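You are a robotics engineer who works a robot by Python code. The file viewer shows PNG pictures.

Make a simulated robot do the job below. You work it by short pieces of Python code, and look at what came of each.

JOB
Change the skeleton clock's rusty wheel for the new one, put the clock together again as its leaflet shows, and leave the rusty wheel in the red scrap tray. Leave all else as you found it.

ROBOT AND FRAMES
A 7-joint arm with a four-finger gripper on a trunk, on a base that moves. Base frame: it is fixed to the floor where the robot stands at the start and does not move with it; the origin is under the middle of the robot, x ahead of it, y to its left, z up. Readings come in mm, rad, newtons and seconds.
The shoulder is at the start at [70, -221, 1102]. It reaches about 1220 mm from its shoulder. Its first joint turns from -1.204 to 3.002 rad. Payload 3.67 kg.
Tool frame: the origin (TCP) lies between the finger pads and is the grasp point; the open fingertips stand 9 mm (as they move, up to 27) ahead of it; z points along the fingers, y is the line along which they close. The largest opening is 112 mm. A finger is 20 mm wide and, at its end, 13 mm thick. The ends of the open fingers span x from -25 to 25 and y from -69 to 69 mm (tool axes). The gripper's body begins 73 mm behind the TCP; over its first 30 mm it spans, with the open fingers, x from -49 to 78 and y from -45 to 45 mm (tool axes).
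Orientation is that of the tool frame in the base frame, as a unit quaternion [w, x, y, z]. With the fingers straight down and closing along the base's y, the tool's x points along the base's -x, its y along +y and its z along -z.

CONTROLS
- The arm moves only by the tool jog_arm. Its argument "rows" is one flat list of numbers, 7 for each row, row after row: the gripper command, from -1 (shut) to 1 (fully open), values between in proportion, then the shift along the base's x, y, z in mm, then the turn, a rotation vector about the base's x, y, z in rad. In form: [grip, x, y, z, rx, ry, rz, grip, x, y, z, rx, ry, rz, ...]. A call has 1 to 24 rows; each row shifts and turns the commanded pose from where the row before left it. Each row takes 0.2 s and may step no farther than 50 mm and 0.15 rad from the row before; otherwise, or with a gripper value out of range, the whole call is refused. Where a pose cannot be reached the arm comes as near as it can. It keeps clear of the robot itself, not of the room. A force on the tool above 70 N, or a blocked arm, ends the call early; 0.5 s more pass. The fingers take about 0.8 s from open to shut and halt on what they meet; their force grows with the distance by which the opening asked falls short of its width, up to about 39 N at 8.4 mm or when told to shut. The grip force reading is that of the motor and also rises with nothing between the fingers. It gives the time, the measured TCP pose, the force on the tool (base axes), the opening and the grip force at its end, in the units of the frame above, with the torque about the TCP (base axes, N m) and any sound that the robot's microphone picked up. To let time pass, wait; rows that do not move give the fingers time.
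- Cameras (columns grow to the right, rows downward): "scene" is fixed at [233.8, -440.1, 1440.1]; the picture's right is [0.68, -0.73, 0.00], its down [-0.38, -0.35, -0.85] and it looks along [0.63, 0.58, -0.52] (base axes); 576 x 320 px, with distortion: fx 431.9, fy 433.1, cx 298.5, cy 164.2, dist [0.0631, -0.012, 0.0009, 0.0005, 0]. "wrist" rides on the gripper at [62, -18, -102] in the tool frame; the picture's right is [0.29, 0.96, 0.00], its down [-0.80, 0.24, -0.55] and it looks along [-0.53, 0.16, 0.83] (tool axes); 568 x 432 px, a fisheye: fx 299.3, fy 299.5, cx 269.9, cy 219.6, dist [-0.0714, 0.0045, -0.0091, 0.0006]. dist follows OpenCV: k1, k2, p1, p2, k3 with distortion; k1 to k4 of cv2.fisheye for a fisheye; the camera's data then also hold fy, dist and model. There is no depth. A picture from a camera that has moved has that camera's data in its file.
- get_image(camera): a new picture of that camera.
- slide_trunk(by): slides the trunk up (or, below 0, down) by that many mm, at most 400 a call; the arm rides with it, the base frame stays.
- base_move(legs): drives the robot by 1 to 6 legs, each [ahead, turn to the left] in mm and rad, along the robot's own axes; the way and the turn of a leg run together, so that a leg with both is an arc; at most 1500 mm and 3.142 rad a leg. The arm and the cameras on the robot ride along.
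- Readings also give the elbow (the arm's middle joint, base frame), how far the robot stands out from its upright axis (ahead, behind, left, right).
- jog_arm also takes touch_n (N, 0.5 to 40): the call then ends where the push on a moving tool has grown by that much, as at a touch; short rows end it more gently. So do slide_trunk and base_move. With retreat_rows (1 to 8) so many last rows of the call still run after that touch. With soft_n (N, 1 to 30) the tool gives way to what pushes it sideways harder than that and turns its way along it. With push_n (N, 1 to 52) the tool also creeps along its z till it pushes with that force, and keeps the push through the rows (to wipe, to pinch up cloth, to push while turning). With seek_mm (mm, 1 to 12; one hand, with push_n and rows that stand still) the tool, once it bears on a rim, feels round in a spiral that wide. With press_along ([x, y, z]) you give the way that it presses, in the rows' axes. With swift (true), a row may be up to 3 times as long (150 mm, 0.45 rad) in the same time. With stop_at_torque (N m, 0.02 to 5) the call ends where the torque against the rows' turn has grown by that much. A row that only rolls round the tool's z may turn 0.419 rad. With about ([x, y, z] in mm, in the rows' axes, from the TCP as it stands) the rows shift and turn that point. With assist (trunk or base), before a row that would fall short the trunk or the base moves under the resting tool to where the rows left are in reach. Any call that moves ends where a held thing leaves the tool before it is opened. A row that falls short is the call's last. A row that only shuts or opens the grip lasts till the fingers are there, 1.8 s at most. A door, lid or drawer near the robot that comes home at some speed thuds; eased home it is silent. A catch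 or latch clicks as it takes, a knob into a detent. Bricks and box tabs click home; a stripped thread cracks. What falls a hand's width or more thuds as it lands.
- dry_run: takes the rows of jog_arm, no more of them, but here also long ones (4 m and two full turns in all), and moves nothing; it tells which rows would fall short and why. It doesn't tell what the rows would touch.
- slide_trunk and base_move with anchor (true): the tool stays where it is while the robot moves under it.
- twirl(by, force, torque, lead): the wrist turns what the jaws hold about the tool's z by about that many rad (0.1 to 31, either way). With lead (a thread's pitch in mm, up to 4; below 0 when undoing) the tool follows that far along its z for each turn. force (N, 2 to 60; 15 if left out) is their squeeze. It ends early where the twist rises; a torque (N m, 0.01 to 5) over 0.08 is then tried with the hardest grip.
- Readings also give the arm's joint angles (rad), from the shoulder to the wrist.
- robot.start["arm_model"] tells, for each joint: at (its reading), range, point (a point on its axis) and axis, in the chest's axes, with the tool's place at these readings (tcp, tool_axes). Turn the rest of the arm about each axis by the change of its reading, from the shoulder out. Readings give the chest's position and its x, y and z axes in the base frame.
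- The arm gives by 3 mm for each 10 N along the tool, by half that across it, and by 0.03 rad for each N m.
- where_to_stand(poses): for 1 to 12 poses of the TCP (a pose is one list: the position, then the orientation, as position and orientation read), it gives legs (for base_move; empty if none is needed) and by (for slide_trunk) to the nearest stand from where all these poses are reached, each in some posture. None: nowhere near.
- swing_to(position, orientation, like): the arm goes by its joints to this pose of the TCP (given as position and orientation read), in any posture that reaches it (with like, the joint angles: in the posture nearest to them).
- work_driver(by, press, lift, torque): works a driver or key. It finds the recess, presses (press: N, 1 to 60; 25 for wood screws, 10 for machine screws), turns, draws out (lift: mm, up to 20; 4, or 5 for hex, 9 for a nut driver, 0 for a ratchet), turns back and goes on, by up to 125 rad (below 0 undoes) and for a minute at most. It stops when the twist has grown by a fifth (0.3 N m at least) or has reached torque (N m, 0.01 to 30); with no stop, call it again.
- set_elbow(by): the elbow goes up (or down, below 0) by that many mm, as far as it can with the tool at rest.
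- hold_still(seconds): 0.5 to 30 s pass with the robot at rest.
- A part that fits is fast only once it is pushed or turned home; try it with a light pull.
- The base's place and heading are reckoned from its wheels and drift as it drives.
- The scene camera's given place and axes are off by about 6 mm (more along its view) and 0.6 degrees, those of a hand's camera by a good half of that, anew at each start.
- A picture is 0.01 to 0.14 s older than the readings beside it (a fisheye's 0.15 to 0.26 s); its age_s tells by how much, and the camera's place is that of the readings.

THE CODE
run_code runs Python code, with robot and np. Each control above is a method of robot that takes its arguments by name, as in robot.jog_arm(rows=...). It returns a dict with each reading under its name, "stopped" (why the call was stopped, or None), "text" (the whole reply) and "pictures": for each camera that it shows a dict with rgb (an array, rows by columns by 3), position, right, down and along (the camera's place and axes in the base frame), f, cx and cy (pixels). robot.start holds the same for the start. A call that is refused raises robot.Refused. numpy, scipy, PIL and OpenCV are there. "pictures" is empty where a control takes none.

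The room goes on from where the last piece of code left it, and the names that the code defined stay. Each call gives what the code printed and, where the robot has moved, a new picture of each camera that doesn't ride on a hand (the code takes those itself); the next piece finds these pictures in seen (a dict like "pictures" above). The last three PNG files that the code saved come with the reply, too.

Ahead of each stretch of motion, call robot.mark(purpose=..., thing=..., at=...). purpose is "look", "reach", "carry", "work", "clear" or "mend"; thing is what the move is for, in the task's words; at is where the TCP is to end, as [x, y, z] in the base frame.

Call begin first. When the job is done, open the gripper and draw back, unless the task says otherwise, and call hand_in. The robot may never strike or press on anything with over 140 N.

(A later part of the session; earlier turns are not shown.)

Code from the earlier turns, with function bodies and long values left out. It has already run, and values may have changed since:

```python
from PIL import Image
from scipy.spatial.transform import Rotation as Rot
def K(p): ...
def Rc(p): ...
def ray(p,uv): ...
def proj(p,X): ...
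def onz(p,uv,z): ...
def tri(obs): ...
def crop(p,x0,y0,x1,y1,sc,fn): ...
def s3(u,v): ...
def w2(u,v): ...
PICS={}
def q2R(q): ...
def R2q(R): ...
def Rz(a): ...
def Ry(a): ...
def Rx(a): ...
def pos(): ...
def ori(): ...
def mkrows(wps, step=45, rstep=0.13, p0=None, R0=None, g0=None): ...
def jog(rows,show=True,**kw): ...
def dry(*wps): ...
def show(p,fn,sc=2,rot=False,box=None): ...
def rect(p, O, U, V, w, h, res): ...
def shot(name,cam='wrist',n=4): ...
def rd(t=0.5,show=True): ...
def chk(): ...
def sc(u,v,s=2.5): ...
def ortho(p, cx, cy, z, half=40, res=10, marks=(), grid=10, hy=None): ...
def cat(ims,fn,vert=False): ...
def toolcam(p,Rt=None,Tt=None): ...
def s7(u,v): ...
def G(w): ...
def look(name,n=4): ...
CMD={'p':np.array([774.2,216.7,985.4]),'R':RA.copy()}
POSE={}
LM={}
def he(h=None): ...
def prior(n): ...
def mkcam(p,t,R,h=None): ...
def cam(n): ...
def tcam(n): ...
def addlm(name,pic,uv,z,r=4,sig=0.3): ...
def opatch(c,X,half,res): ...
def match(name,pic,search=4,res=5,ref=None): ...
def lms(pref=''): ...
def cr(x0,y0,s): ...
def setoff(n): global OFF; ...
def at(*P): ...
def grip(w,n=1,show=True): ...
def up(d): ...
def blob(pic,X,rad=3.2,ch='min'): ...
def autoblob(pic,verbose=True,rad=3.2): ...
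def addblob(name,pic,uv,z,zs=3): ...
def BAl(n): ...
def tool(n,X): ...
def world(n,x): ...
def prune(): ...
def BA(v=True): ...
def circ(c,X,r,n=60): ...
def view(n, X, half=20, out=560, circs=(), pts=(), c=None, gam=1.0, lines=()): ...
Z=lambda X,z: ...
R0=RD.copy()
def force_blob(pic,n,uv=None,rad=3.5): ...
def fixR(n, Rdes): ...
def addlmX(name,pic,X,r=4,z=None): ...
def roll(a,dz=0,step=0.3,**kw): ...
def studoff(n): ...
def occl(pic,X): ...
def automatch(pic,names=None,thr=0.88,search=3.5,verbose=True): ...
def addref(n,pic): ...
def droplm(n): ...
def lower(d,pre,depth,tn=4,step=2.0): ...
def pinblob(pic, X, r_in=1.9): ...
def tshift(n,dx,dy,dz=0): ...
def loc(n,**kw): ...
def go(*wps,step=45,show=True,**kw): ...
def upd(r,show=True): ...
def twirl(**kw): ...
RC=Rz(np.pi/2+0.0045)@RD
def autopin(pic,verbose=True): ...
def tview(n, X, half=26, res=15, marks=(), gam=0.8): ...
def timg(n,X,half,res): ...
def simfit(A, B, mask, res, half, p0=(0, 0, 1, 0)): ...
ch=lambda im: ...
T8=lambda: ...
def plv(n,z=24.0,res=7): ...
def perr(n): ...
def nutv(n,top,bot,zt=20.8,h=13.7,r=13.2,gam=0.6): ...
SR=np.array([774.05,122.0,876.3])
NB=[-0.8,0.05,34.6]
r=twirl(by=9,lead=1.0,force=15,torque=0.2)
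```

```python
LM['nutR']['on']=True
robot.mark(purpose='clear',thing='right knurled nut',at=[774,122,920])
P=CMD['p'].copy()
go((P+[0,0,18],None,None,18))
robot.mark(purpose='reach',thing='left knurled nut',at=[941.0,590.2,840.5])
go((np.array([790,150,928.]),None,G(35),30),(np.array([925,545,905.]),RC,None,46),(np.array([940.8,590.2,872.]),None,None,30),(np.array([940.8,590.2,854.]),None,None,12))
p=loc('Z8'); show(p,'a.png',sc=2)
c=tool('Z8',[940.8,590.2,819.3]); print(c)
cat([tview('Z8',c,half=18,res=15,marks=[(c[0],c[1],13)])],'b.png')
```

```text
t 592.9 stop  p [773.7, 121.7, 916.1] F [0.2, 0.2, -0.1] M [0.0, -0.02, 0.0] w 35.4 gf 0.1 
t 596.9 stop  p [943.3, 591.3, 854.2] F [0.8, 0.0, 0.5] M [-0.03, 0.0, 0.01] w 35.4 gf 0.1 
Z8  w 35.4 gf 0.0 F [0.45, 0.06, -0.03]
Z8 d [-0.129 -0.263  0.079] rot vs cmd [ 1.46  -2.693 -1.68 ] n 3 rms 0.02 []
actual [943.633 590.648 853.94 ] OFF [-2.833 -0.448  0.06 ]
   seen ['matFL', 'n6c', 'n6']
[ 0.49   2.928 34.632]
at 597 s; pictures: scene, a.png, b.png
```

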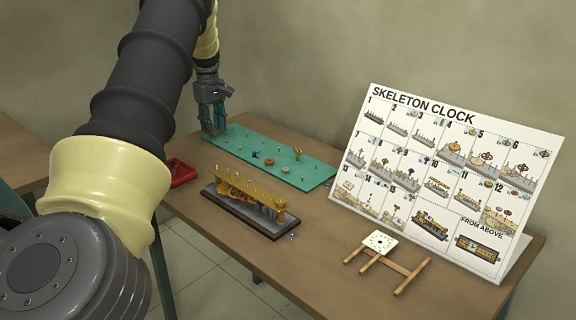

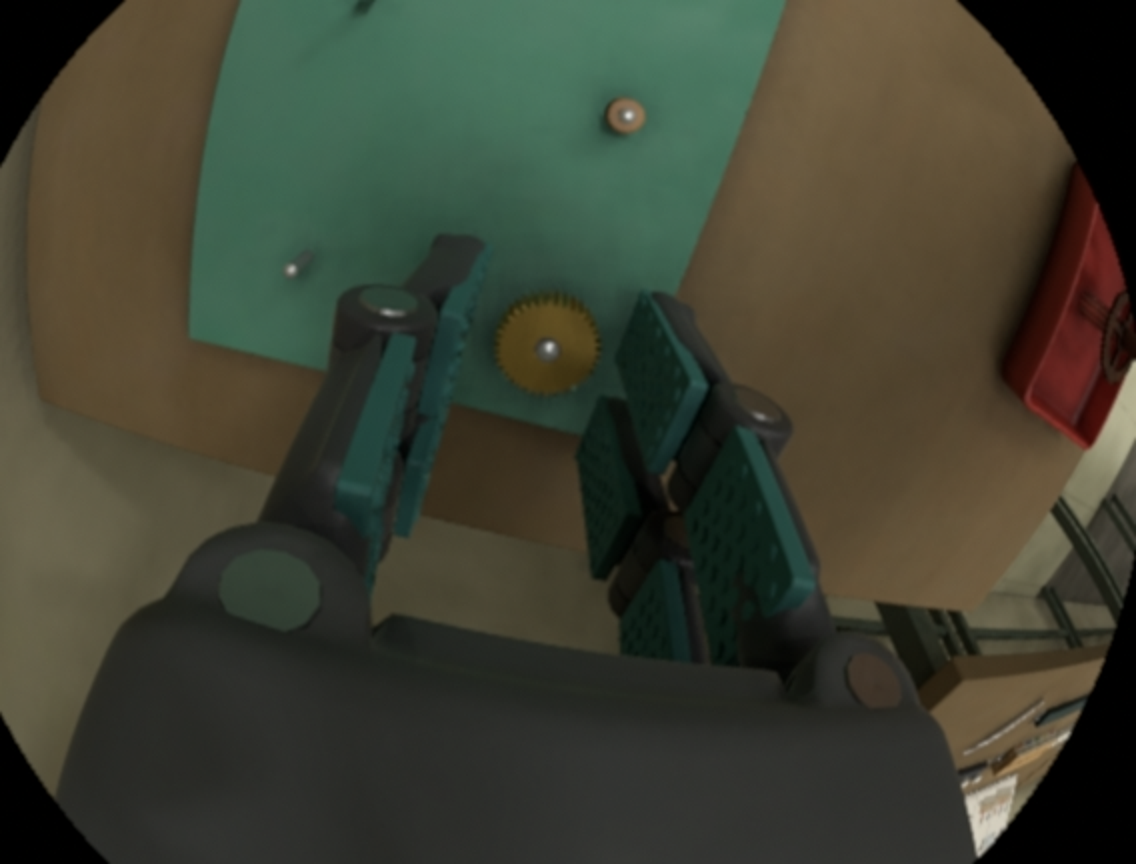

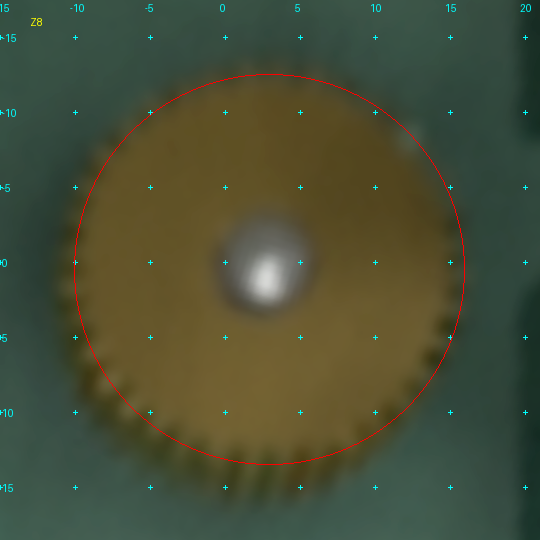

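```python
go((tshift('Z8',0.4,2.4,-6),None,None,6),(tshift('Z8',0.4,2.4,-13.4),None,None,3),touch_n=5)
grip(17)
p=loc('Z9')
cat([nutv(n,(0,0),(0,0),h=9) for n in ['N11','Q10','Z9']],'b.png')
```

```text
t 598.8 stop  p [939.7, 588.1, 839.3] F [0.2, -0.9, 0.7] M [-0.01, 0.01, -0.03] w 35.4 gf 0.1 
t 599.9 stop  p [939.9, 589.5, 839.9] F [1.8, 2.7, 0.2] M [0.08, -0.07, -0.01] w 23.4 gf 22.7 
Z9  w 23.4 gf 23.1 F [2.14, 2.61, -0.05]
Z9 d [-0.362 -0.452  0.594] rot vs cmd [ 0.108  2.215 -1.664] n 3 rms 0.06 []
actual [940.661 589.69  840.415] OFF [-2.26   0.103  0.185]
   seen ['matFL', 'n6c', 'n6']
at 600 s; pictures: scene, b.png
```

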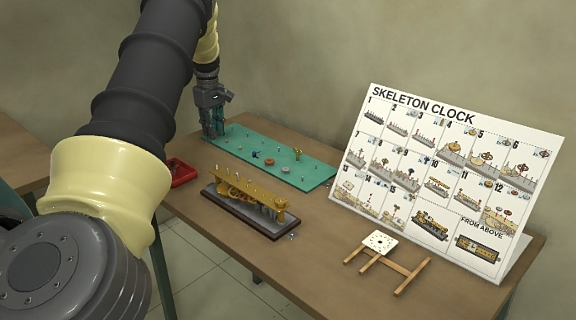

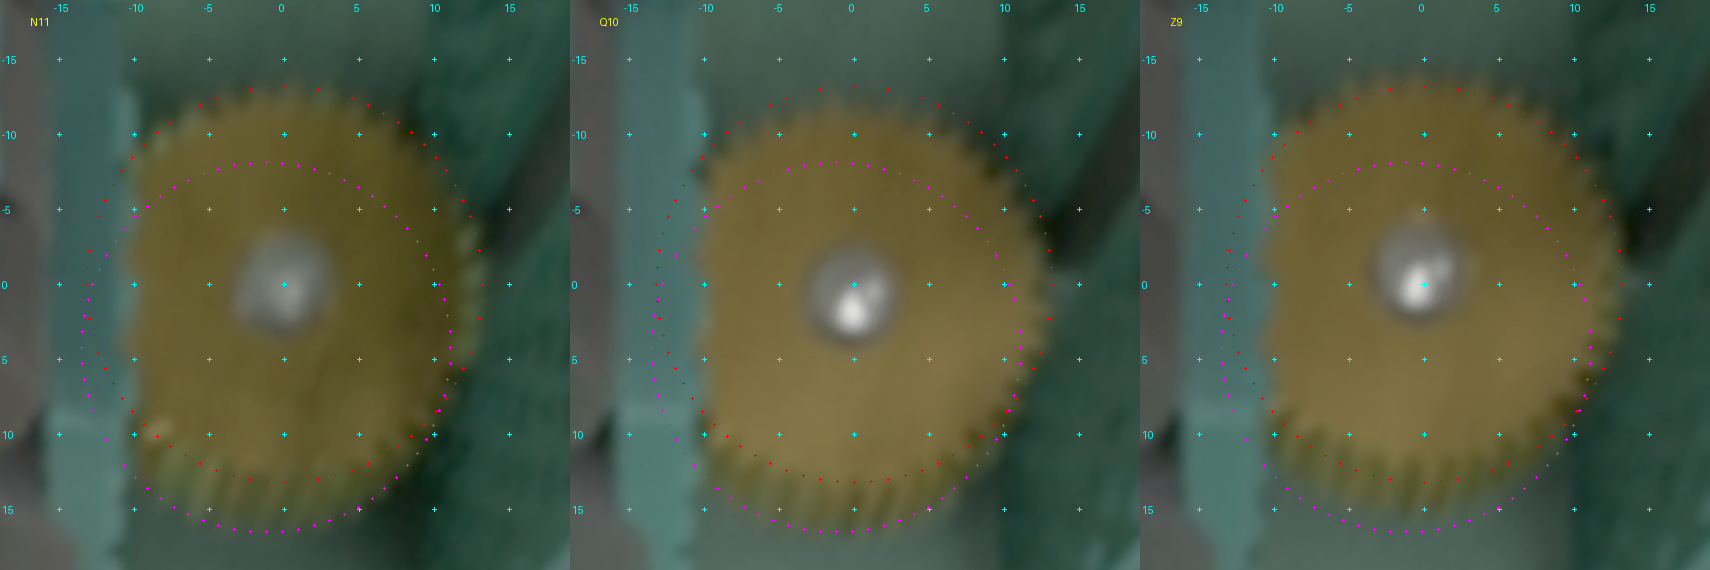

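```python
robot.mark(purpose='carry',thing='left knurled nut',at=[772.8,348.3,901.5])
P=CMD['p'].copy()
go((P+[0.5,0.6,8],None,None,8),(P+[0.5,0.6,30],None,None,22),(np.array([915,555,905.]),None,None,42),(np.array([790,375,932.]),None,None,45),(np.array([772.0,347.6,926.]),None,None,17),(np.array([772.0,347.6,919.]),None,None,7))
p=loc('Z10'); show(p,'a.png',sc=2)
cat([nutv(n,(-0.9,0),(-0.9,0),h=9) for n in ['Z3','Z9','Z10']],'b.png')
SL=np.array([772.8,348.25,876.3]); print(SL-world('Z10',NB))
```

```text
t 603.5 stop  p [773.9, 348.2, 919.5] F [-0.5, -0.4, -1.6] M [0.0, -0.01, -0.01] w 23.4 gf 23.1 
Z10  w 23.4 gf 22.0 F [-0.04, 0.15, -0.49]
Z10 d [ 0.132 -0.528 -0.279] rot vs cmd [-1.907  3.763 -2.806] n 4 rms 0.12 []
actual [774.086 348.184 919.607] OFF [-2.086 -0.584 -0.607]
   seen ['f4', 'n5', 'f5', 'n6']
[-1.104 -0.668 -8.706]
at 604 s; pictures: scene, a.png, b.png
```

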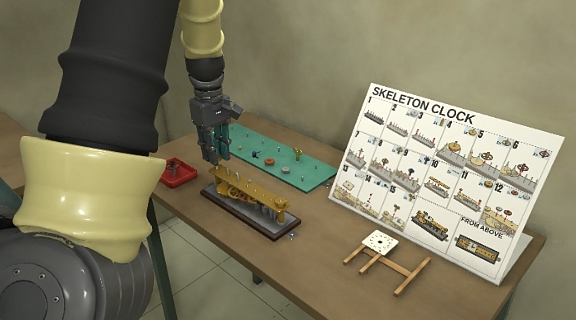

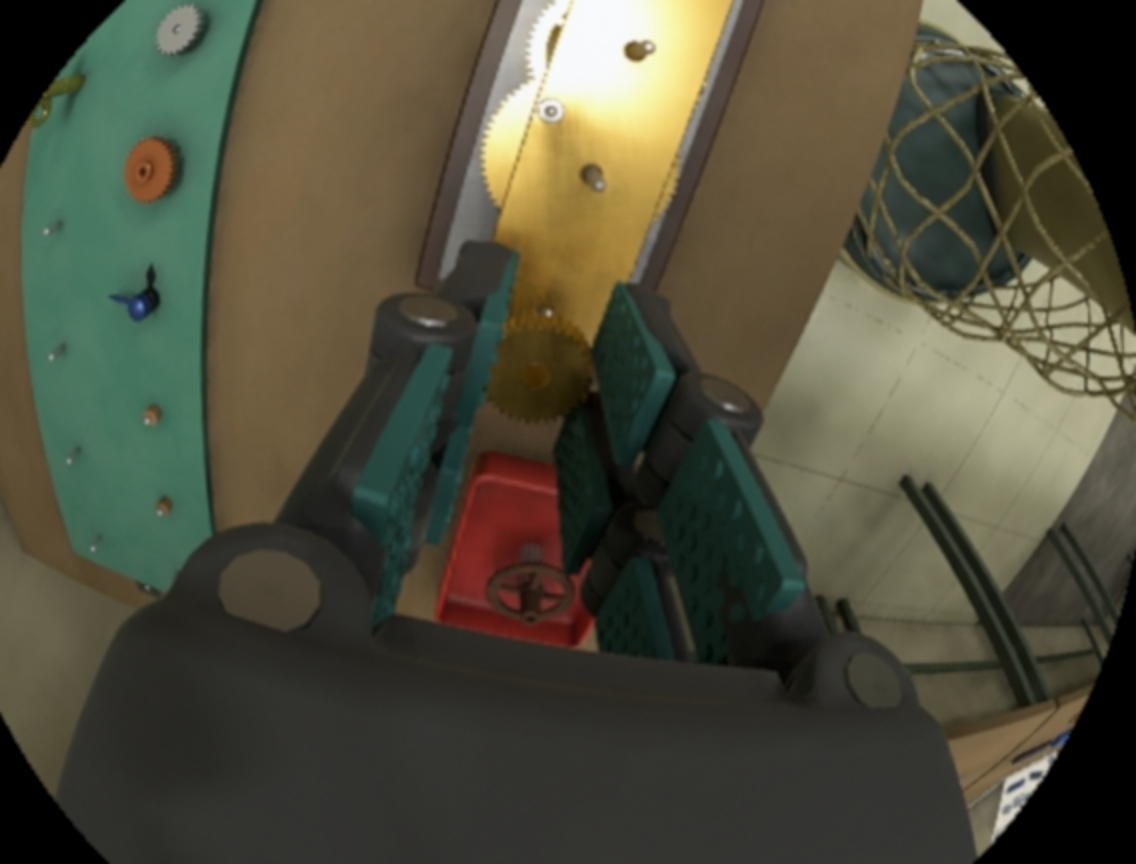

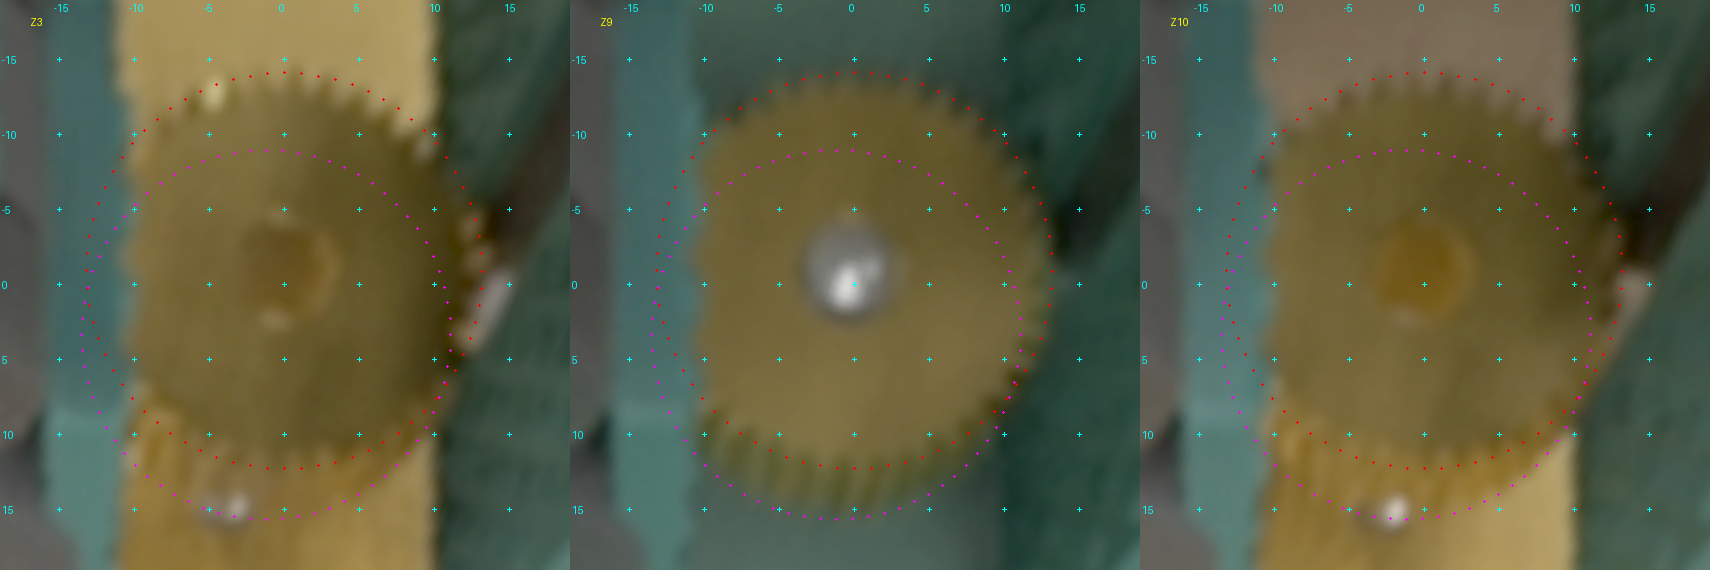

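```python
go((CMD['p']+[-0.9,-0.3,-5.5],None,None,3))
p=loc('Z11'); d=SL-world('Z11',NB); print(d)
cat([nutv(n,(-0.9,0),(-0.9,0),h=9) for n in ['Z4','Z11']],'b.png')
cat([ortho(cam(n),773,305,863.3,half=25,hy=55,res=9,grid=5,marks=[(773.05,303.9,2.9),(773.22,266.75,2.9)]) for n in ['Z11']],'a.png',vert=True)
```

```text
t 604.6 stop  p [772.6, 347.4, 913.8] F [-0.9, -0.3, -0.5] M [0.02, -0.02, 0.02] w 23.4 gf 22.4 
Z11  w 23.4 gf 22.7 F [-0.04, 0.08, -0.06]
Z11 d [ 0.015 -0.226 -0.247] rot vs cmd [-1.618  4.407 -2.576] n 3 rms 0.06 []
actual [772.764 347.548 913.506] OFF [-1.664 -0.248 -0.006]
   seen ['f4', 'n5', 'f5']
[ 0.241 -0.042 -2.605]
at 605 s; pictures: scene, b.png, a.png
```

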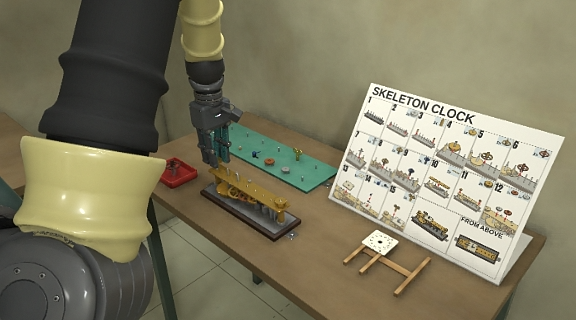

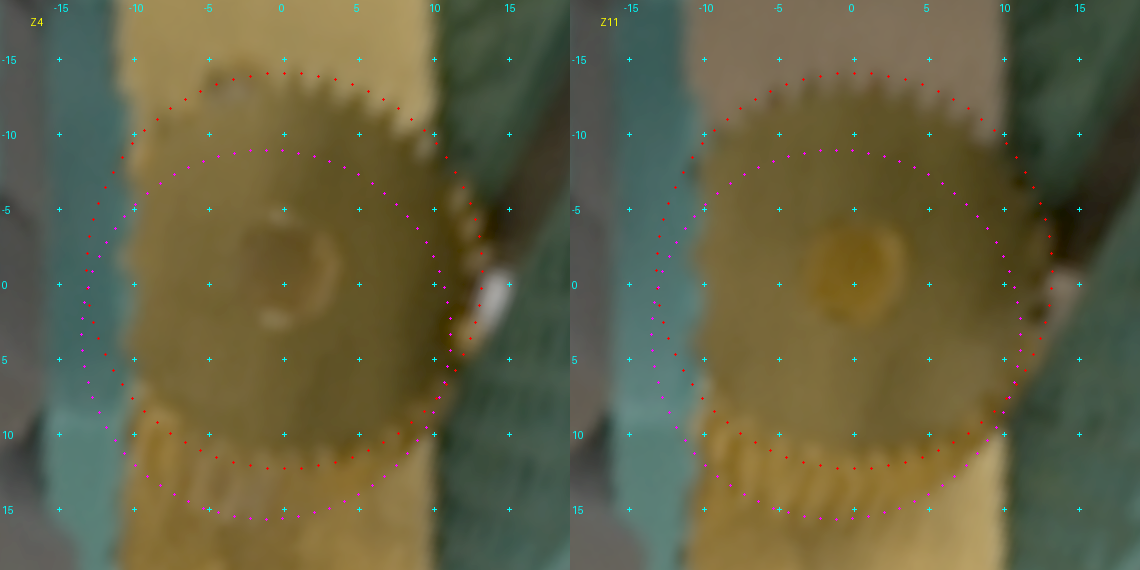

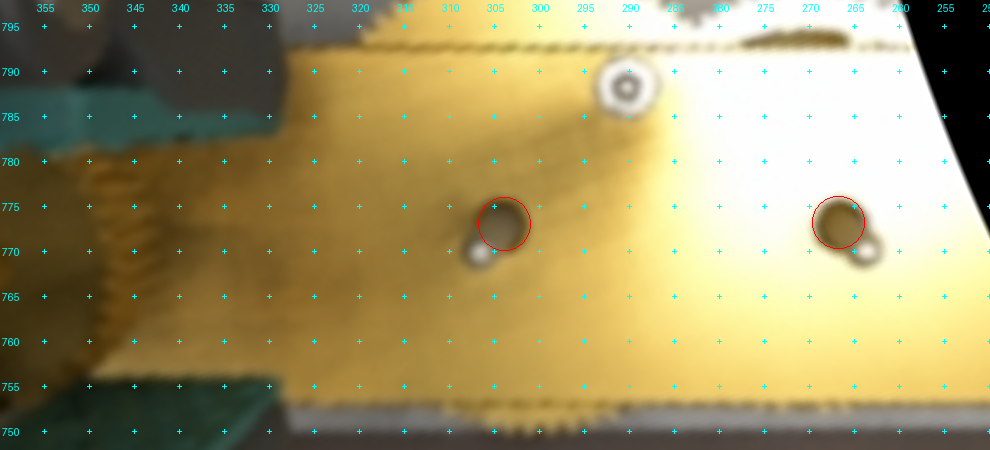

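```python
r=lower([0.1,0.3,-2.6],1.3,12,tn=4,step=1.5)
p=loc('Z12'); print(SL-world('Z12',NB))
cat([tview(n,[0,0,21],half=18,res=15,marks=[(0,0,13)]) for n in ['Z5','Z12']],'b.png')
```

```text
t 607.5 stop stopped in row 9: the force on the tool changed by as much as was aske p [772.2, 346.9, 901.0] F [-1.4, 0.0, 0.7] M [0.02, 0.01, 0.01] w 23.4 gf 22.9 
Z12  w 23.4 gf 22.9 F [-2.43, -0.56, 0.47]
Z12 d [-0.113  0.295  0.265] rot vs cmd [-0.677 -0.164 -3.359] n 3 rms 0.06 []
actual [772.331 347.385 901.542] OFF [-0.131 -0.485 -0.542]
   seen ['f4', 'n5', 'f5']
[0.662 0.137 9.36 ]
at 608 s; pictures: scene, b.png
```

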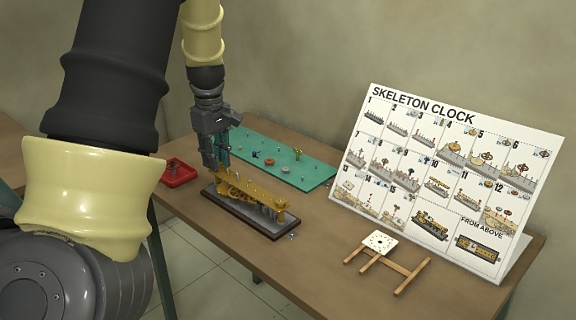

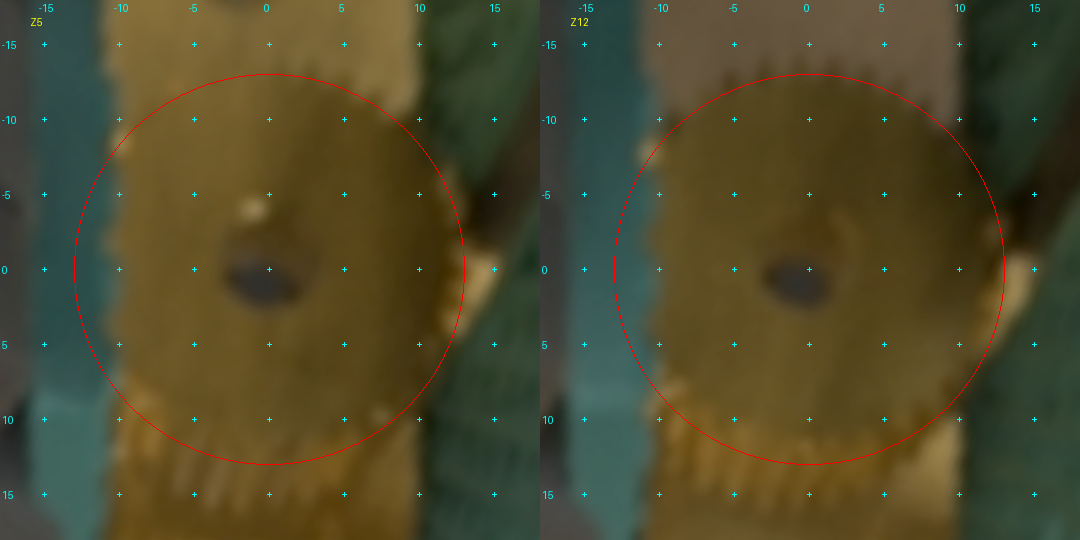

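```python
robot.mark(purpose='work',thing='left knurled nut',at=[772.6,348.2,897.5])
r=twirl(by=29,lead=1.0,force=15,torque=0.2)
print(r['text'])
p=loc('Z13')
cat([tview(n,[0,0,21],half=18,res=15,marks=[(0,0,13)]) for n in ['Q2','Z12','Z13']],'b.png')
```

```text
t 670.5 stop  p [770.6, 347.2, 899.0] F [0.1, 0.4, -0.4] M [0.02, 0.02, 0.0] w 35.3 gf 0.2 
fingers rolled: 20.246
strokes: 7
time_s: 670.5
position: [770.6, 347.2, 899.0]
orientation: [0.0, -0.07, 0.998, 0.009]
wrist_force: [0.1, 0.4, -0.4]
mean force: [-0.01, -0.48, -0.32]
moment: [0.02, 0.02, 0.0]
grip_width: 35.3
grip_force: 0.2
joint angles: [2.548, -0.157, 0.0, 1.99, 0.272, -0.557, 0.335]
elbow: [523.8, 200.4, 1505.6]
trunk travel left (down, up): [-549.0, 291.0]
robot x, y, heading: [125.9, 89.4, 0.616]
stands out: [735.0, 280.0, 300.0, 300.0]
chest position: [126.2, 89.1, 1101.0]
chest axes: [[0.8157, 0.5784, -0.0002], [-0.5784, 0.8157, 0.0002], [0.0003, -0.0001, 1.0]]
fingers rolled: 20.246
strokes: 7
Z13  w 35.3 gf 0.0 F [0.13, 0.08, 0.05]
Z13 d [ 0.882  1.203 -0.107] rot vs cmd [ 0.023 -0.414 -0.971] n 5 rms 0.25 []
actual [772.377 348.429 898.585] OFF [-1.777 -1.229  0.415]
   seen ['plNL', 'matNR0', 'pMat', 'pin6', 'pin8']
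at 671 s; pictures: scene, b.png
```

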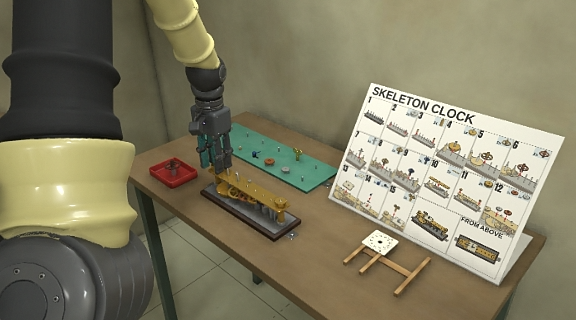

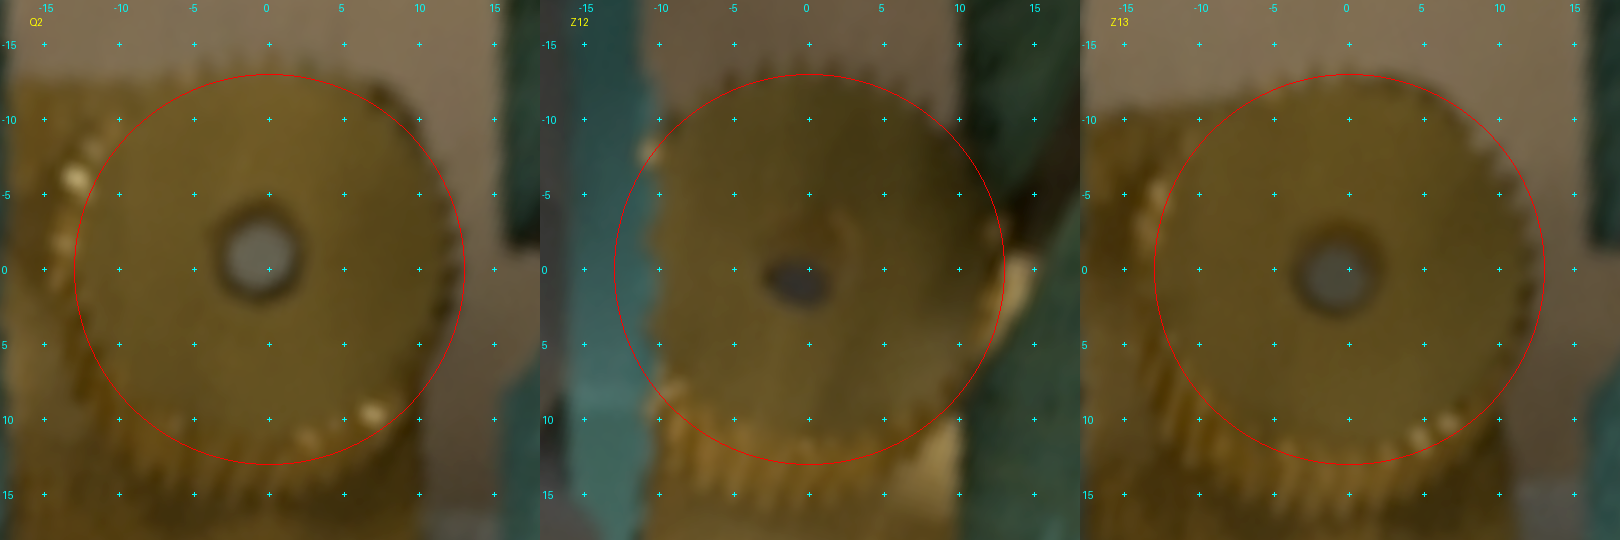

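```python
r=twirl(by=10,lead=1.0,force=15,torque=0.2)
print(r['text'])
p=loc('Z14')
cat([tview(n,[0,0,21],half=18,res=15,marks=[(0,0,13)]) for n in ['Q2','Z13','Z14']],'b.png')
```

```text
t 699.9 stop the twist at the wrist rose to the torque asked for p [772.5, 348.4, 895.9] F [-0.3, -0.4, 1.1] M [-0.02, -0.02, 0.04] w 35.3 gf 0.1 
fingers rolled: 4.992
strokes: 4
stopped: the twist at the wrist rose to the torque asked for
time_s: 699.9
position: [772.5, 348.4, 895.9]
orientation: [-0.007, 0.907, -0.421, -0.007]
wrist_force: [-0.3, -0.4, 1.1]
mean force: [-0.15, 0.02, -0.46]
moment: [-0.02, -0.02, 0.04]
grip_width: 35.3
grip_force: 0.1
joint angles: [2.487, 0.236, 0.295, 1.99, -0.607, -0.632, -1.047]
elbow: [648.5, 53.0, 1483.6]
trunk travel left (down, up): [-549.0, 291.0]
robot x, y, heading: [126.0, 89.4, 0.616]
stands out: [745.0, 280.0, 300.0, 412.0]
chest position: [126.3, 89.0, 1101.0]
chest axes: [[0.8157, 0.5785, -0.0002], [-0.5785, 0.8157, 0.0003], [0.0003, -0.0001, 1.0]]
fingers rolled: 4.992
strokes: 4
stopped: the twist at the wrist rose to the torque asked for
Z14  w 35.3 gf 0.0 F [0.0, -0.13, 0.3]
Z14 d [ 0.481 -0.435 -0.001] rot vs cmd [ 0.045 -0.887 -0.122] n 3 rms 0.12 []
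actual [772.339 347.781 896.359] OFF [ 0.161  0.619 -0.459]
   seen ['plFL', 'pin6', 'pin8']
at 700 s; pictures: scene, b.png
```

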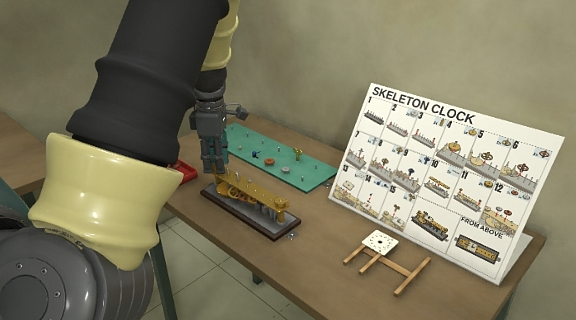

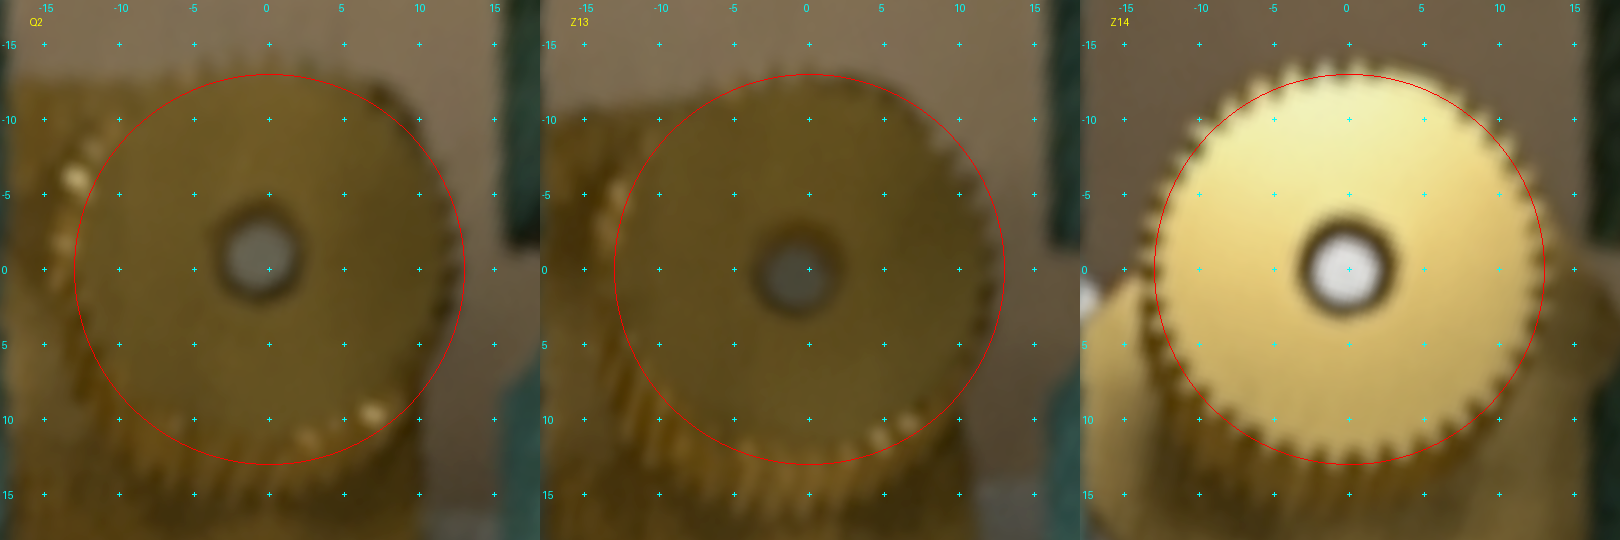

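```python
for n in ['R%d'%i for i in range(1,9)]+['H%d'%i for i in range(1,12)]:
    print(n,np.round(POSE[n][0],2) if n in POSE else None,PICS[n]['w'],np.round(Rot.from_matrix((POSE[n][1] if n in POSE else PICS[n]['R'])@R0.T).as_rotvec()*1000,1))
cat([Image.fromarray(PICS[n]['rgb']) for n in ['R2','R3','R4']],'a.png')
cat([Image.fromarray(PICS[n]['rgb']) for n in ['R6','R7','R8']],'b.png')
```

```text
R1 [755.55 305.02 917.12] 29.8 [-1.4 -3.1  2.1]
R2 [757.14 302.46 893.63] 29.3 [-0.8 -2.3  1.4]
R3 [757.37 304.23 894.05] 23.3 [-1.5 -2.1  1.6]
R4 [758.39 304.58 918.77] 23.3 [-1.3 -1.9  1.2]
R5 [926.92 276.28 866.23] 23.3 [-0.5 -3.1  2.4]
R6 [927.83 275.51 850.77] 23.3 [-0.5 -1.1  2.3]
R7 [927.24 275.91 843.02] 23.3 [  0.7 -10.    2.9]
R8 [926.11 275.88 842.66] 33.2 [-5.3 -2.9  2.9]
H1 [767.06 252.06 920.36] 37.9 [  -1.2    5.2 1151.2]
H2 [766.27 253.4  901.85] 36.1 [  -1.2    0.2 1152. ]
H3 [766.92 253.37 894.05] 36.1 [   0.2    1.2 1152.4]
H4 [767.27 253.29 894.12] 36.1 [   0.1    1.2 1152.4]
H5 [767.18 252.57 893.56] 27.8 [  -0.9    0.5 1152.7]
H6 [766.75 253.02 899.77] 27.8 [  -0.5    0.7 1151.8]
H7 [927.5  338.78 872.7 ] 27.8 [-2.7 -3.4  1.5]
H8 [927.66 339.1  849.43] 27.8 [-2.3 -3.7  1.5]
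H9 [926.77 338.26 846.15] 27.8 [-2.2 -5.4  1.8]
H10 [927.68 339.02 842.33] 27.8 [-2.4 -3.9  1.6]
H11 [927.97 338.91 842.07] 38.0 [-2.7 -3.1  1.5]
at 700 s; pictures: a.png, b.png
```

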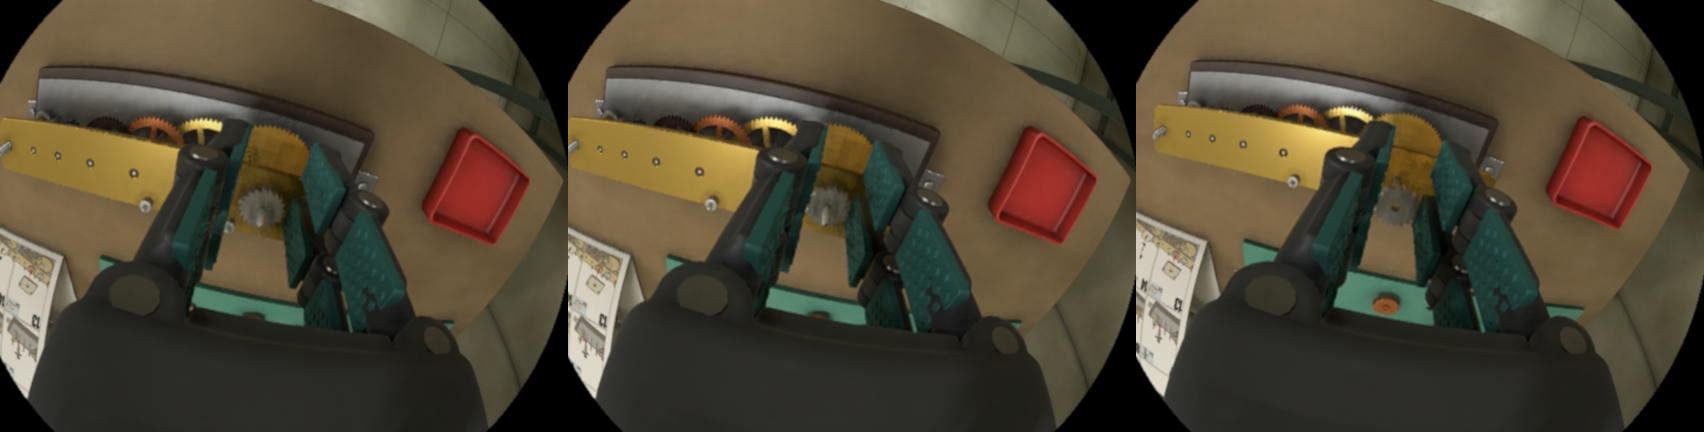

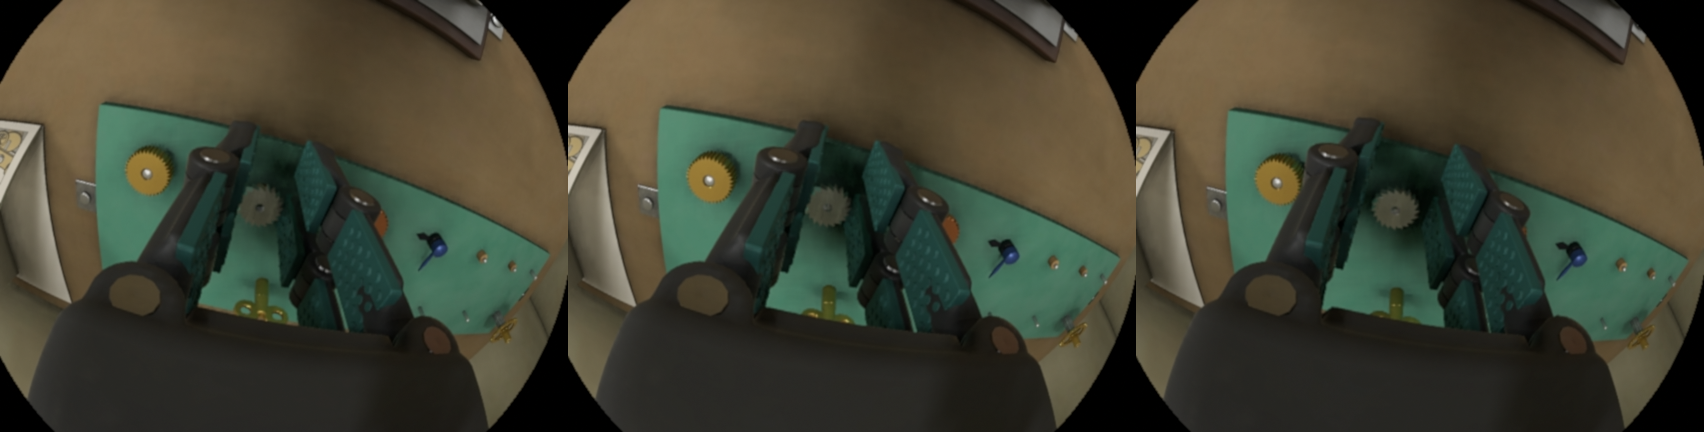

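```python
LM['nutL']['on']=True
robot.mark(purpose='clear',thing='left knurled nut',at=[772.5,348.2,920])
P=CMD['p'].copy()
go((P+[0,0,24],None,None,24))
robot.mark(purpose='reach',thing='ratchet wheel',at=[927.4,275.9,842.9])
Rm=Rot.from_matrix([CMD['R'],R0]).mean(weights=[0.25,0.75]).as_matrix()
go((np.array([880,297,915.]),Rz(0.5)@R0,G(31),40),(np.array([927.0,275.9,872.]),R0,None,30),(np.array([927.0,275.9,853.]),None,None,10))
p=loc('T1'); show(p,'a.png',sc=2)
c=tool('T1',[942.7,275.85,816.9]); print(c)
cat([tview('T1',c,half=18,res=15,marks=[(c[0],c[1],11.9)]),tview('R7',[-15.3,0,25.8],half=18,res=15,marks=[(-15.3,0,11.9)])],'b.png')
```

```text
t 701.6 stop  p [770.6, 345.7, 922.4] F [0.4, 0.1, 0.0] M [0.01, 0.0, 0.01] w 35.3 gf 0.1 
t 706.7 stop  p [925.5, 275.6, 853.5] F [-0.1, 0.3, -0.1] M [0.03, 0.02, -0.03] w 31.0 gf 0.0 
T1  w 31.0 gf 0.1 F [0.14, 0.02, -0.25]
T1 d [ 0.052 -0.225  0.411] rot vs cmd [-1.114 -0.702  4.321] n 7 rms 0.28 [('pMat', [0.3, -0.8])]
actual [926.217 274.502 854.664] OFF [ 0.783  1.398 -1.664]
   seen ['plFL', 'matNR0', 'tabM0', 'pHand', 'pMat', 'n5', 'n6']
[-16.462   1.319  37.774]
at 707 s; pictures: scene, a.png, b.png
```

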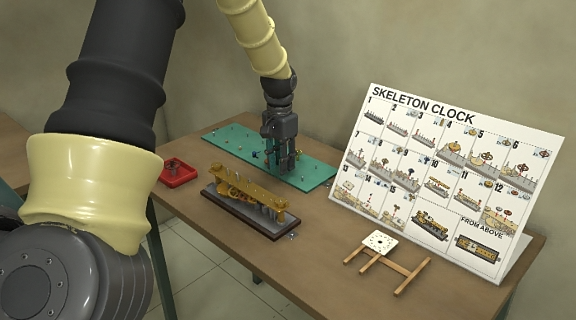

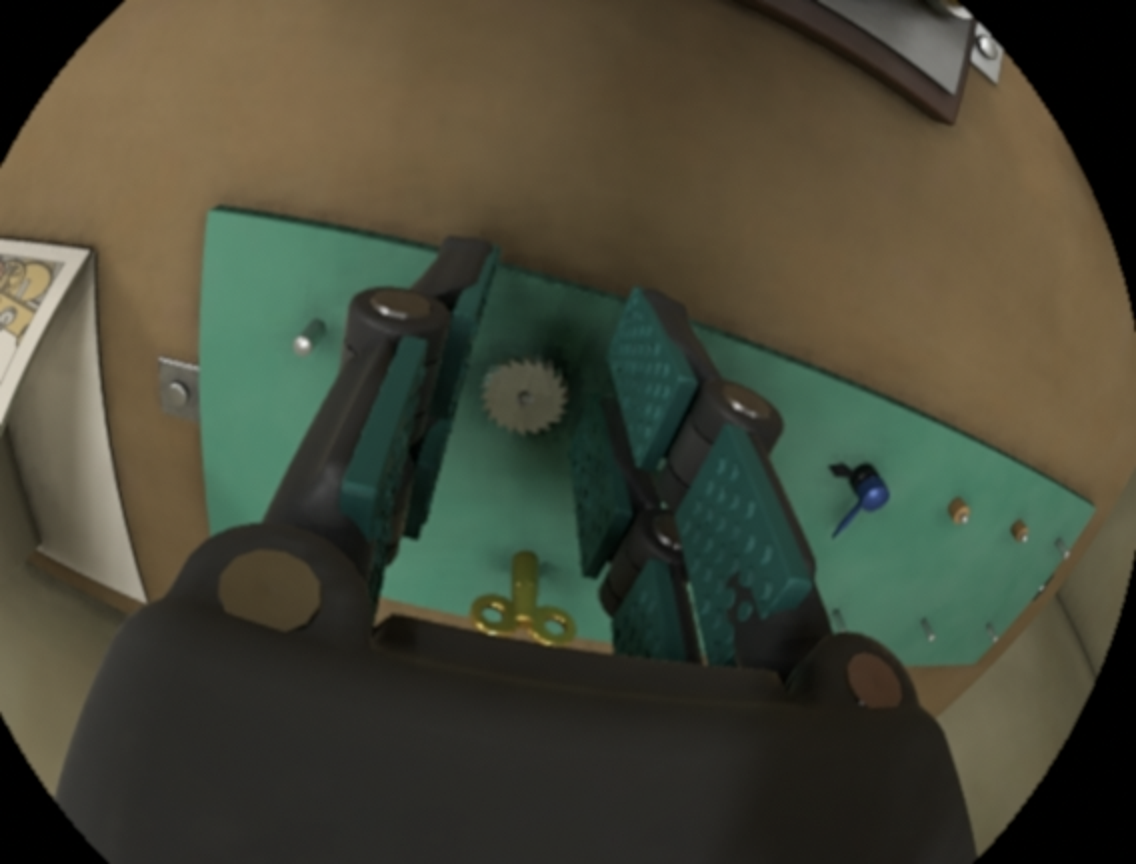

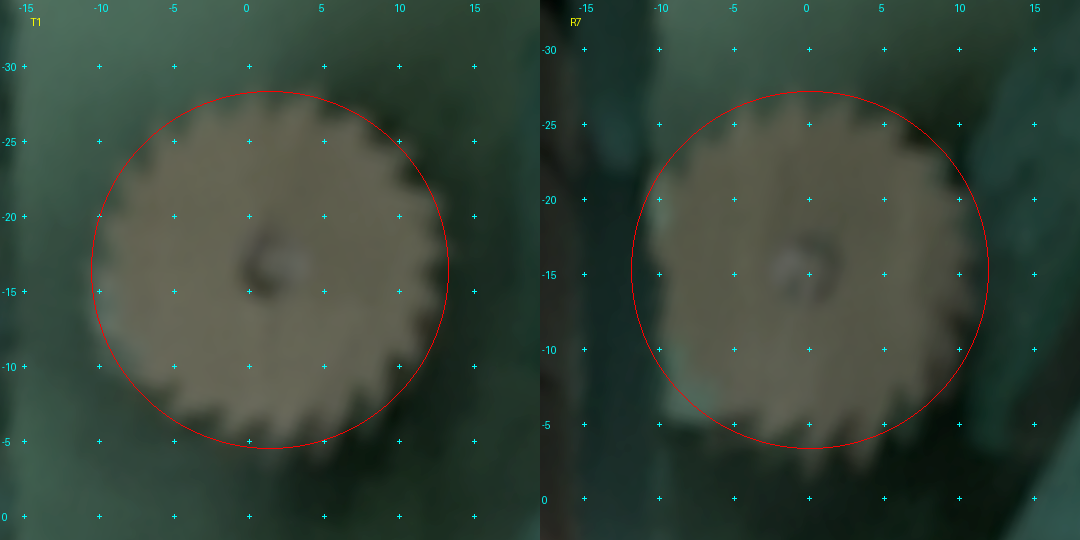

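```python
for k in ['ratch','pRat']: LM[k]['on']=False
go((tshift('T1',-1.1,1.2,-6),None,None,6),(tshift('T1',-1.1,1.2,-11.6),None,None,3),touch_n=5)
p=loc('T2'); c=tool('T2',[942.8,276.0,816.9]); print(c)
cat([tview('T2',c,half=18,res=15,marks=[(c[0],c[1],11.9)]),tview('R7',[-15.3,0,25.8],half=18,res=15,marks=[(-15.3,0,11.9)])],'b.png')
```

```text
t 708.4 stop  p [926.7, 274.6, 842.6] F [-0.7, -0.2, 0.2] M [0.04, 0.0, -0.01] w 31.0 gf 0.0 
T2  w 31.0 gf 0.0 F [-0.3, -0.43, 0.15]
T2 d [ 0.281  0.683 -0.369] rot vs cmd [-1.3   -0.198  3.779] n 6 rms 0.24 []
actual [927.651 275.635 842.474] OFF [ 0.444  1.47  -1.074]
   seen ['matNR0', 'tabM0', 'pHand', 'pMat', 'n5', 'n6']
[-15.145   0.341  25.576]
at 709 s; pictures: scene, b.png
```

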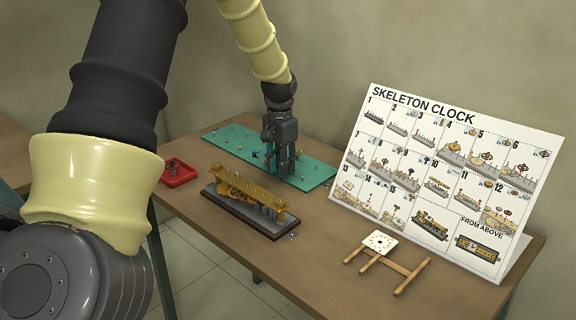

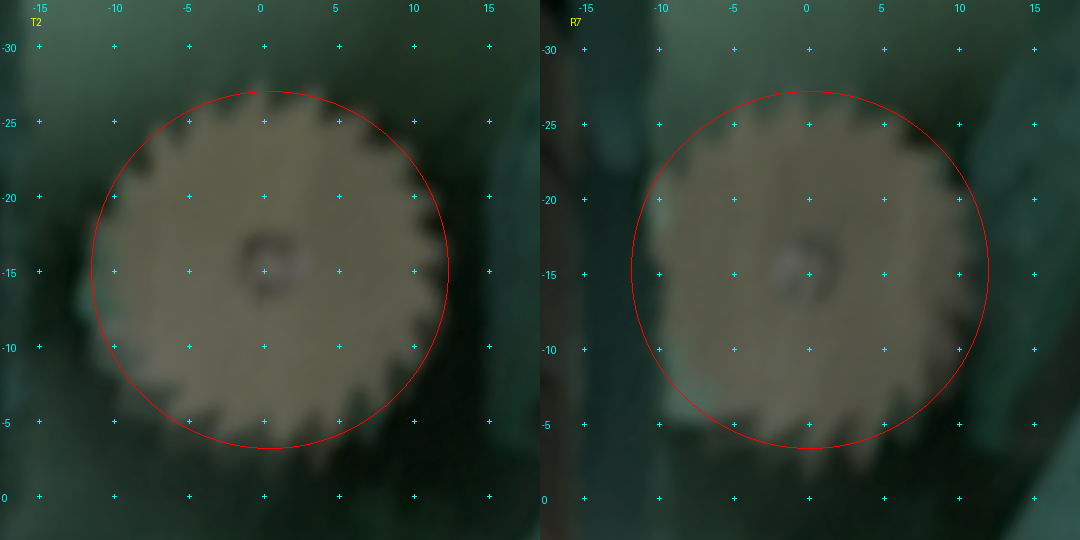

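```python
grip(19)
robot.mark(purpose='carry',thing='ratchet wheel',at=[757.7,303.9,894])
P=CMD['p'].copy()
go((P+[0,0,7],None,None,7),(P+[0,0,30],None,None,23),(at(890,282,910),None,None,35),(at(780,300,930),None,None,40),(at(757.7,303.9,927),None,None,15),(at(757.7,303.9,922),None,None,6))
p=loc('T3'); show(p,'a.png',sc=2)
cat([tview(n,[-15.3,0,25.6],half=18,res=15,marks=[(-15.3,0,11.9),(-15.3,0,2.5)]) for n in ['R4','T3']],'b.png')
```

```text
t 709.7 stop  p [927.2, 274.8, 842.8] F [-1.2, 1.5, 0.2] M [0.04, 0.04, 0.02] w 23.1 gf 14.7 
t 712.1 stop  p [757.9, 303.6, 923.6] F [-0.5, 0.2, 0.0] M [0.0, 0.01, 0.0] w 23.1 gf 15.1 
T3  w 23.1 gf 15.5 F [-0.07, -0.07, -0.25]
T3 d [ 0.467  0.541 -0.621] rot vs cmd [-1.332 -0.087  5.125] n 7 rms 0.10 []
actual [758.426 303.709 922.417] OFF [-0.282  1.661 -1.491]
   seen ['plNR', 'plNL', 'pMat', 'pin6', 'pin8', 'pin9', 'pin7']
at 713 s; pictures: scene, a.png, b.png
```

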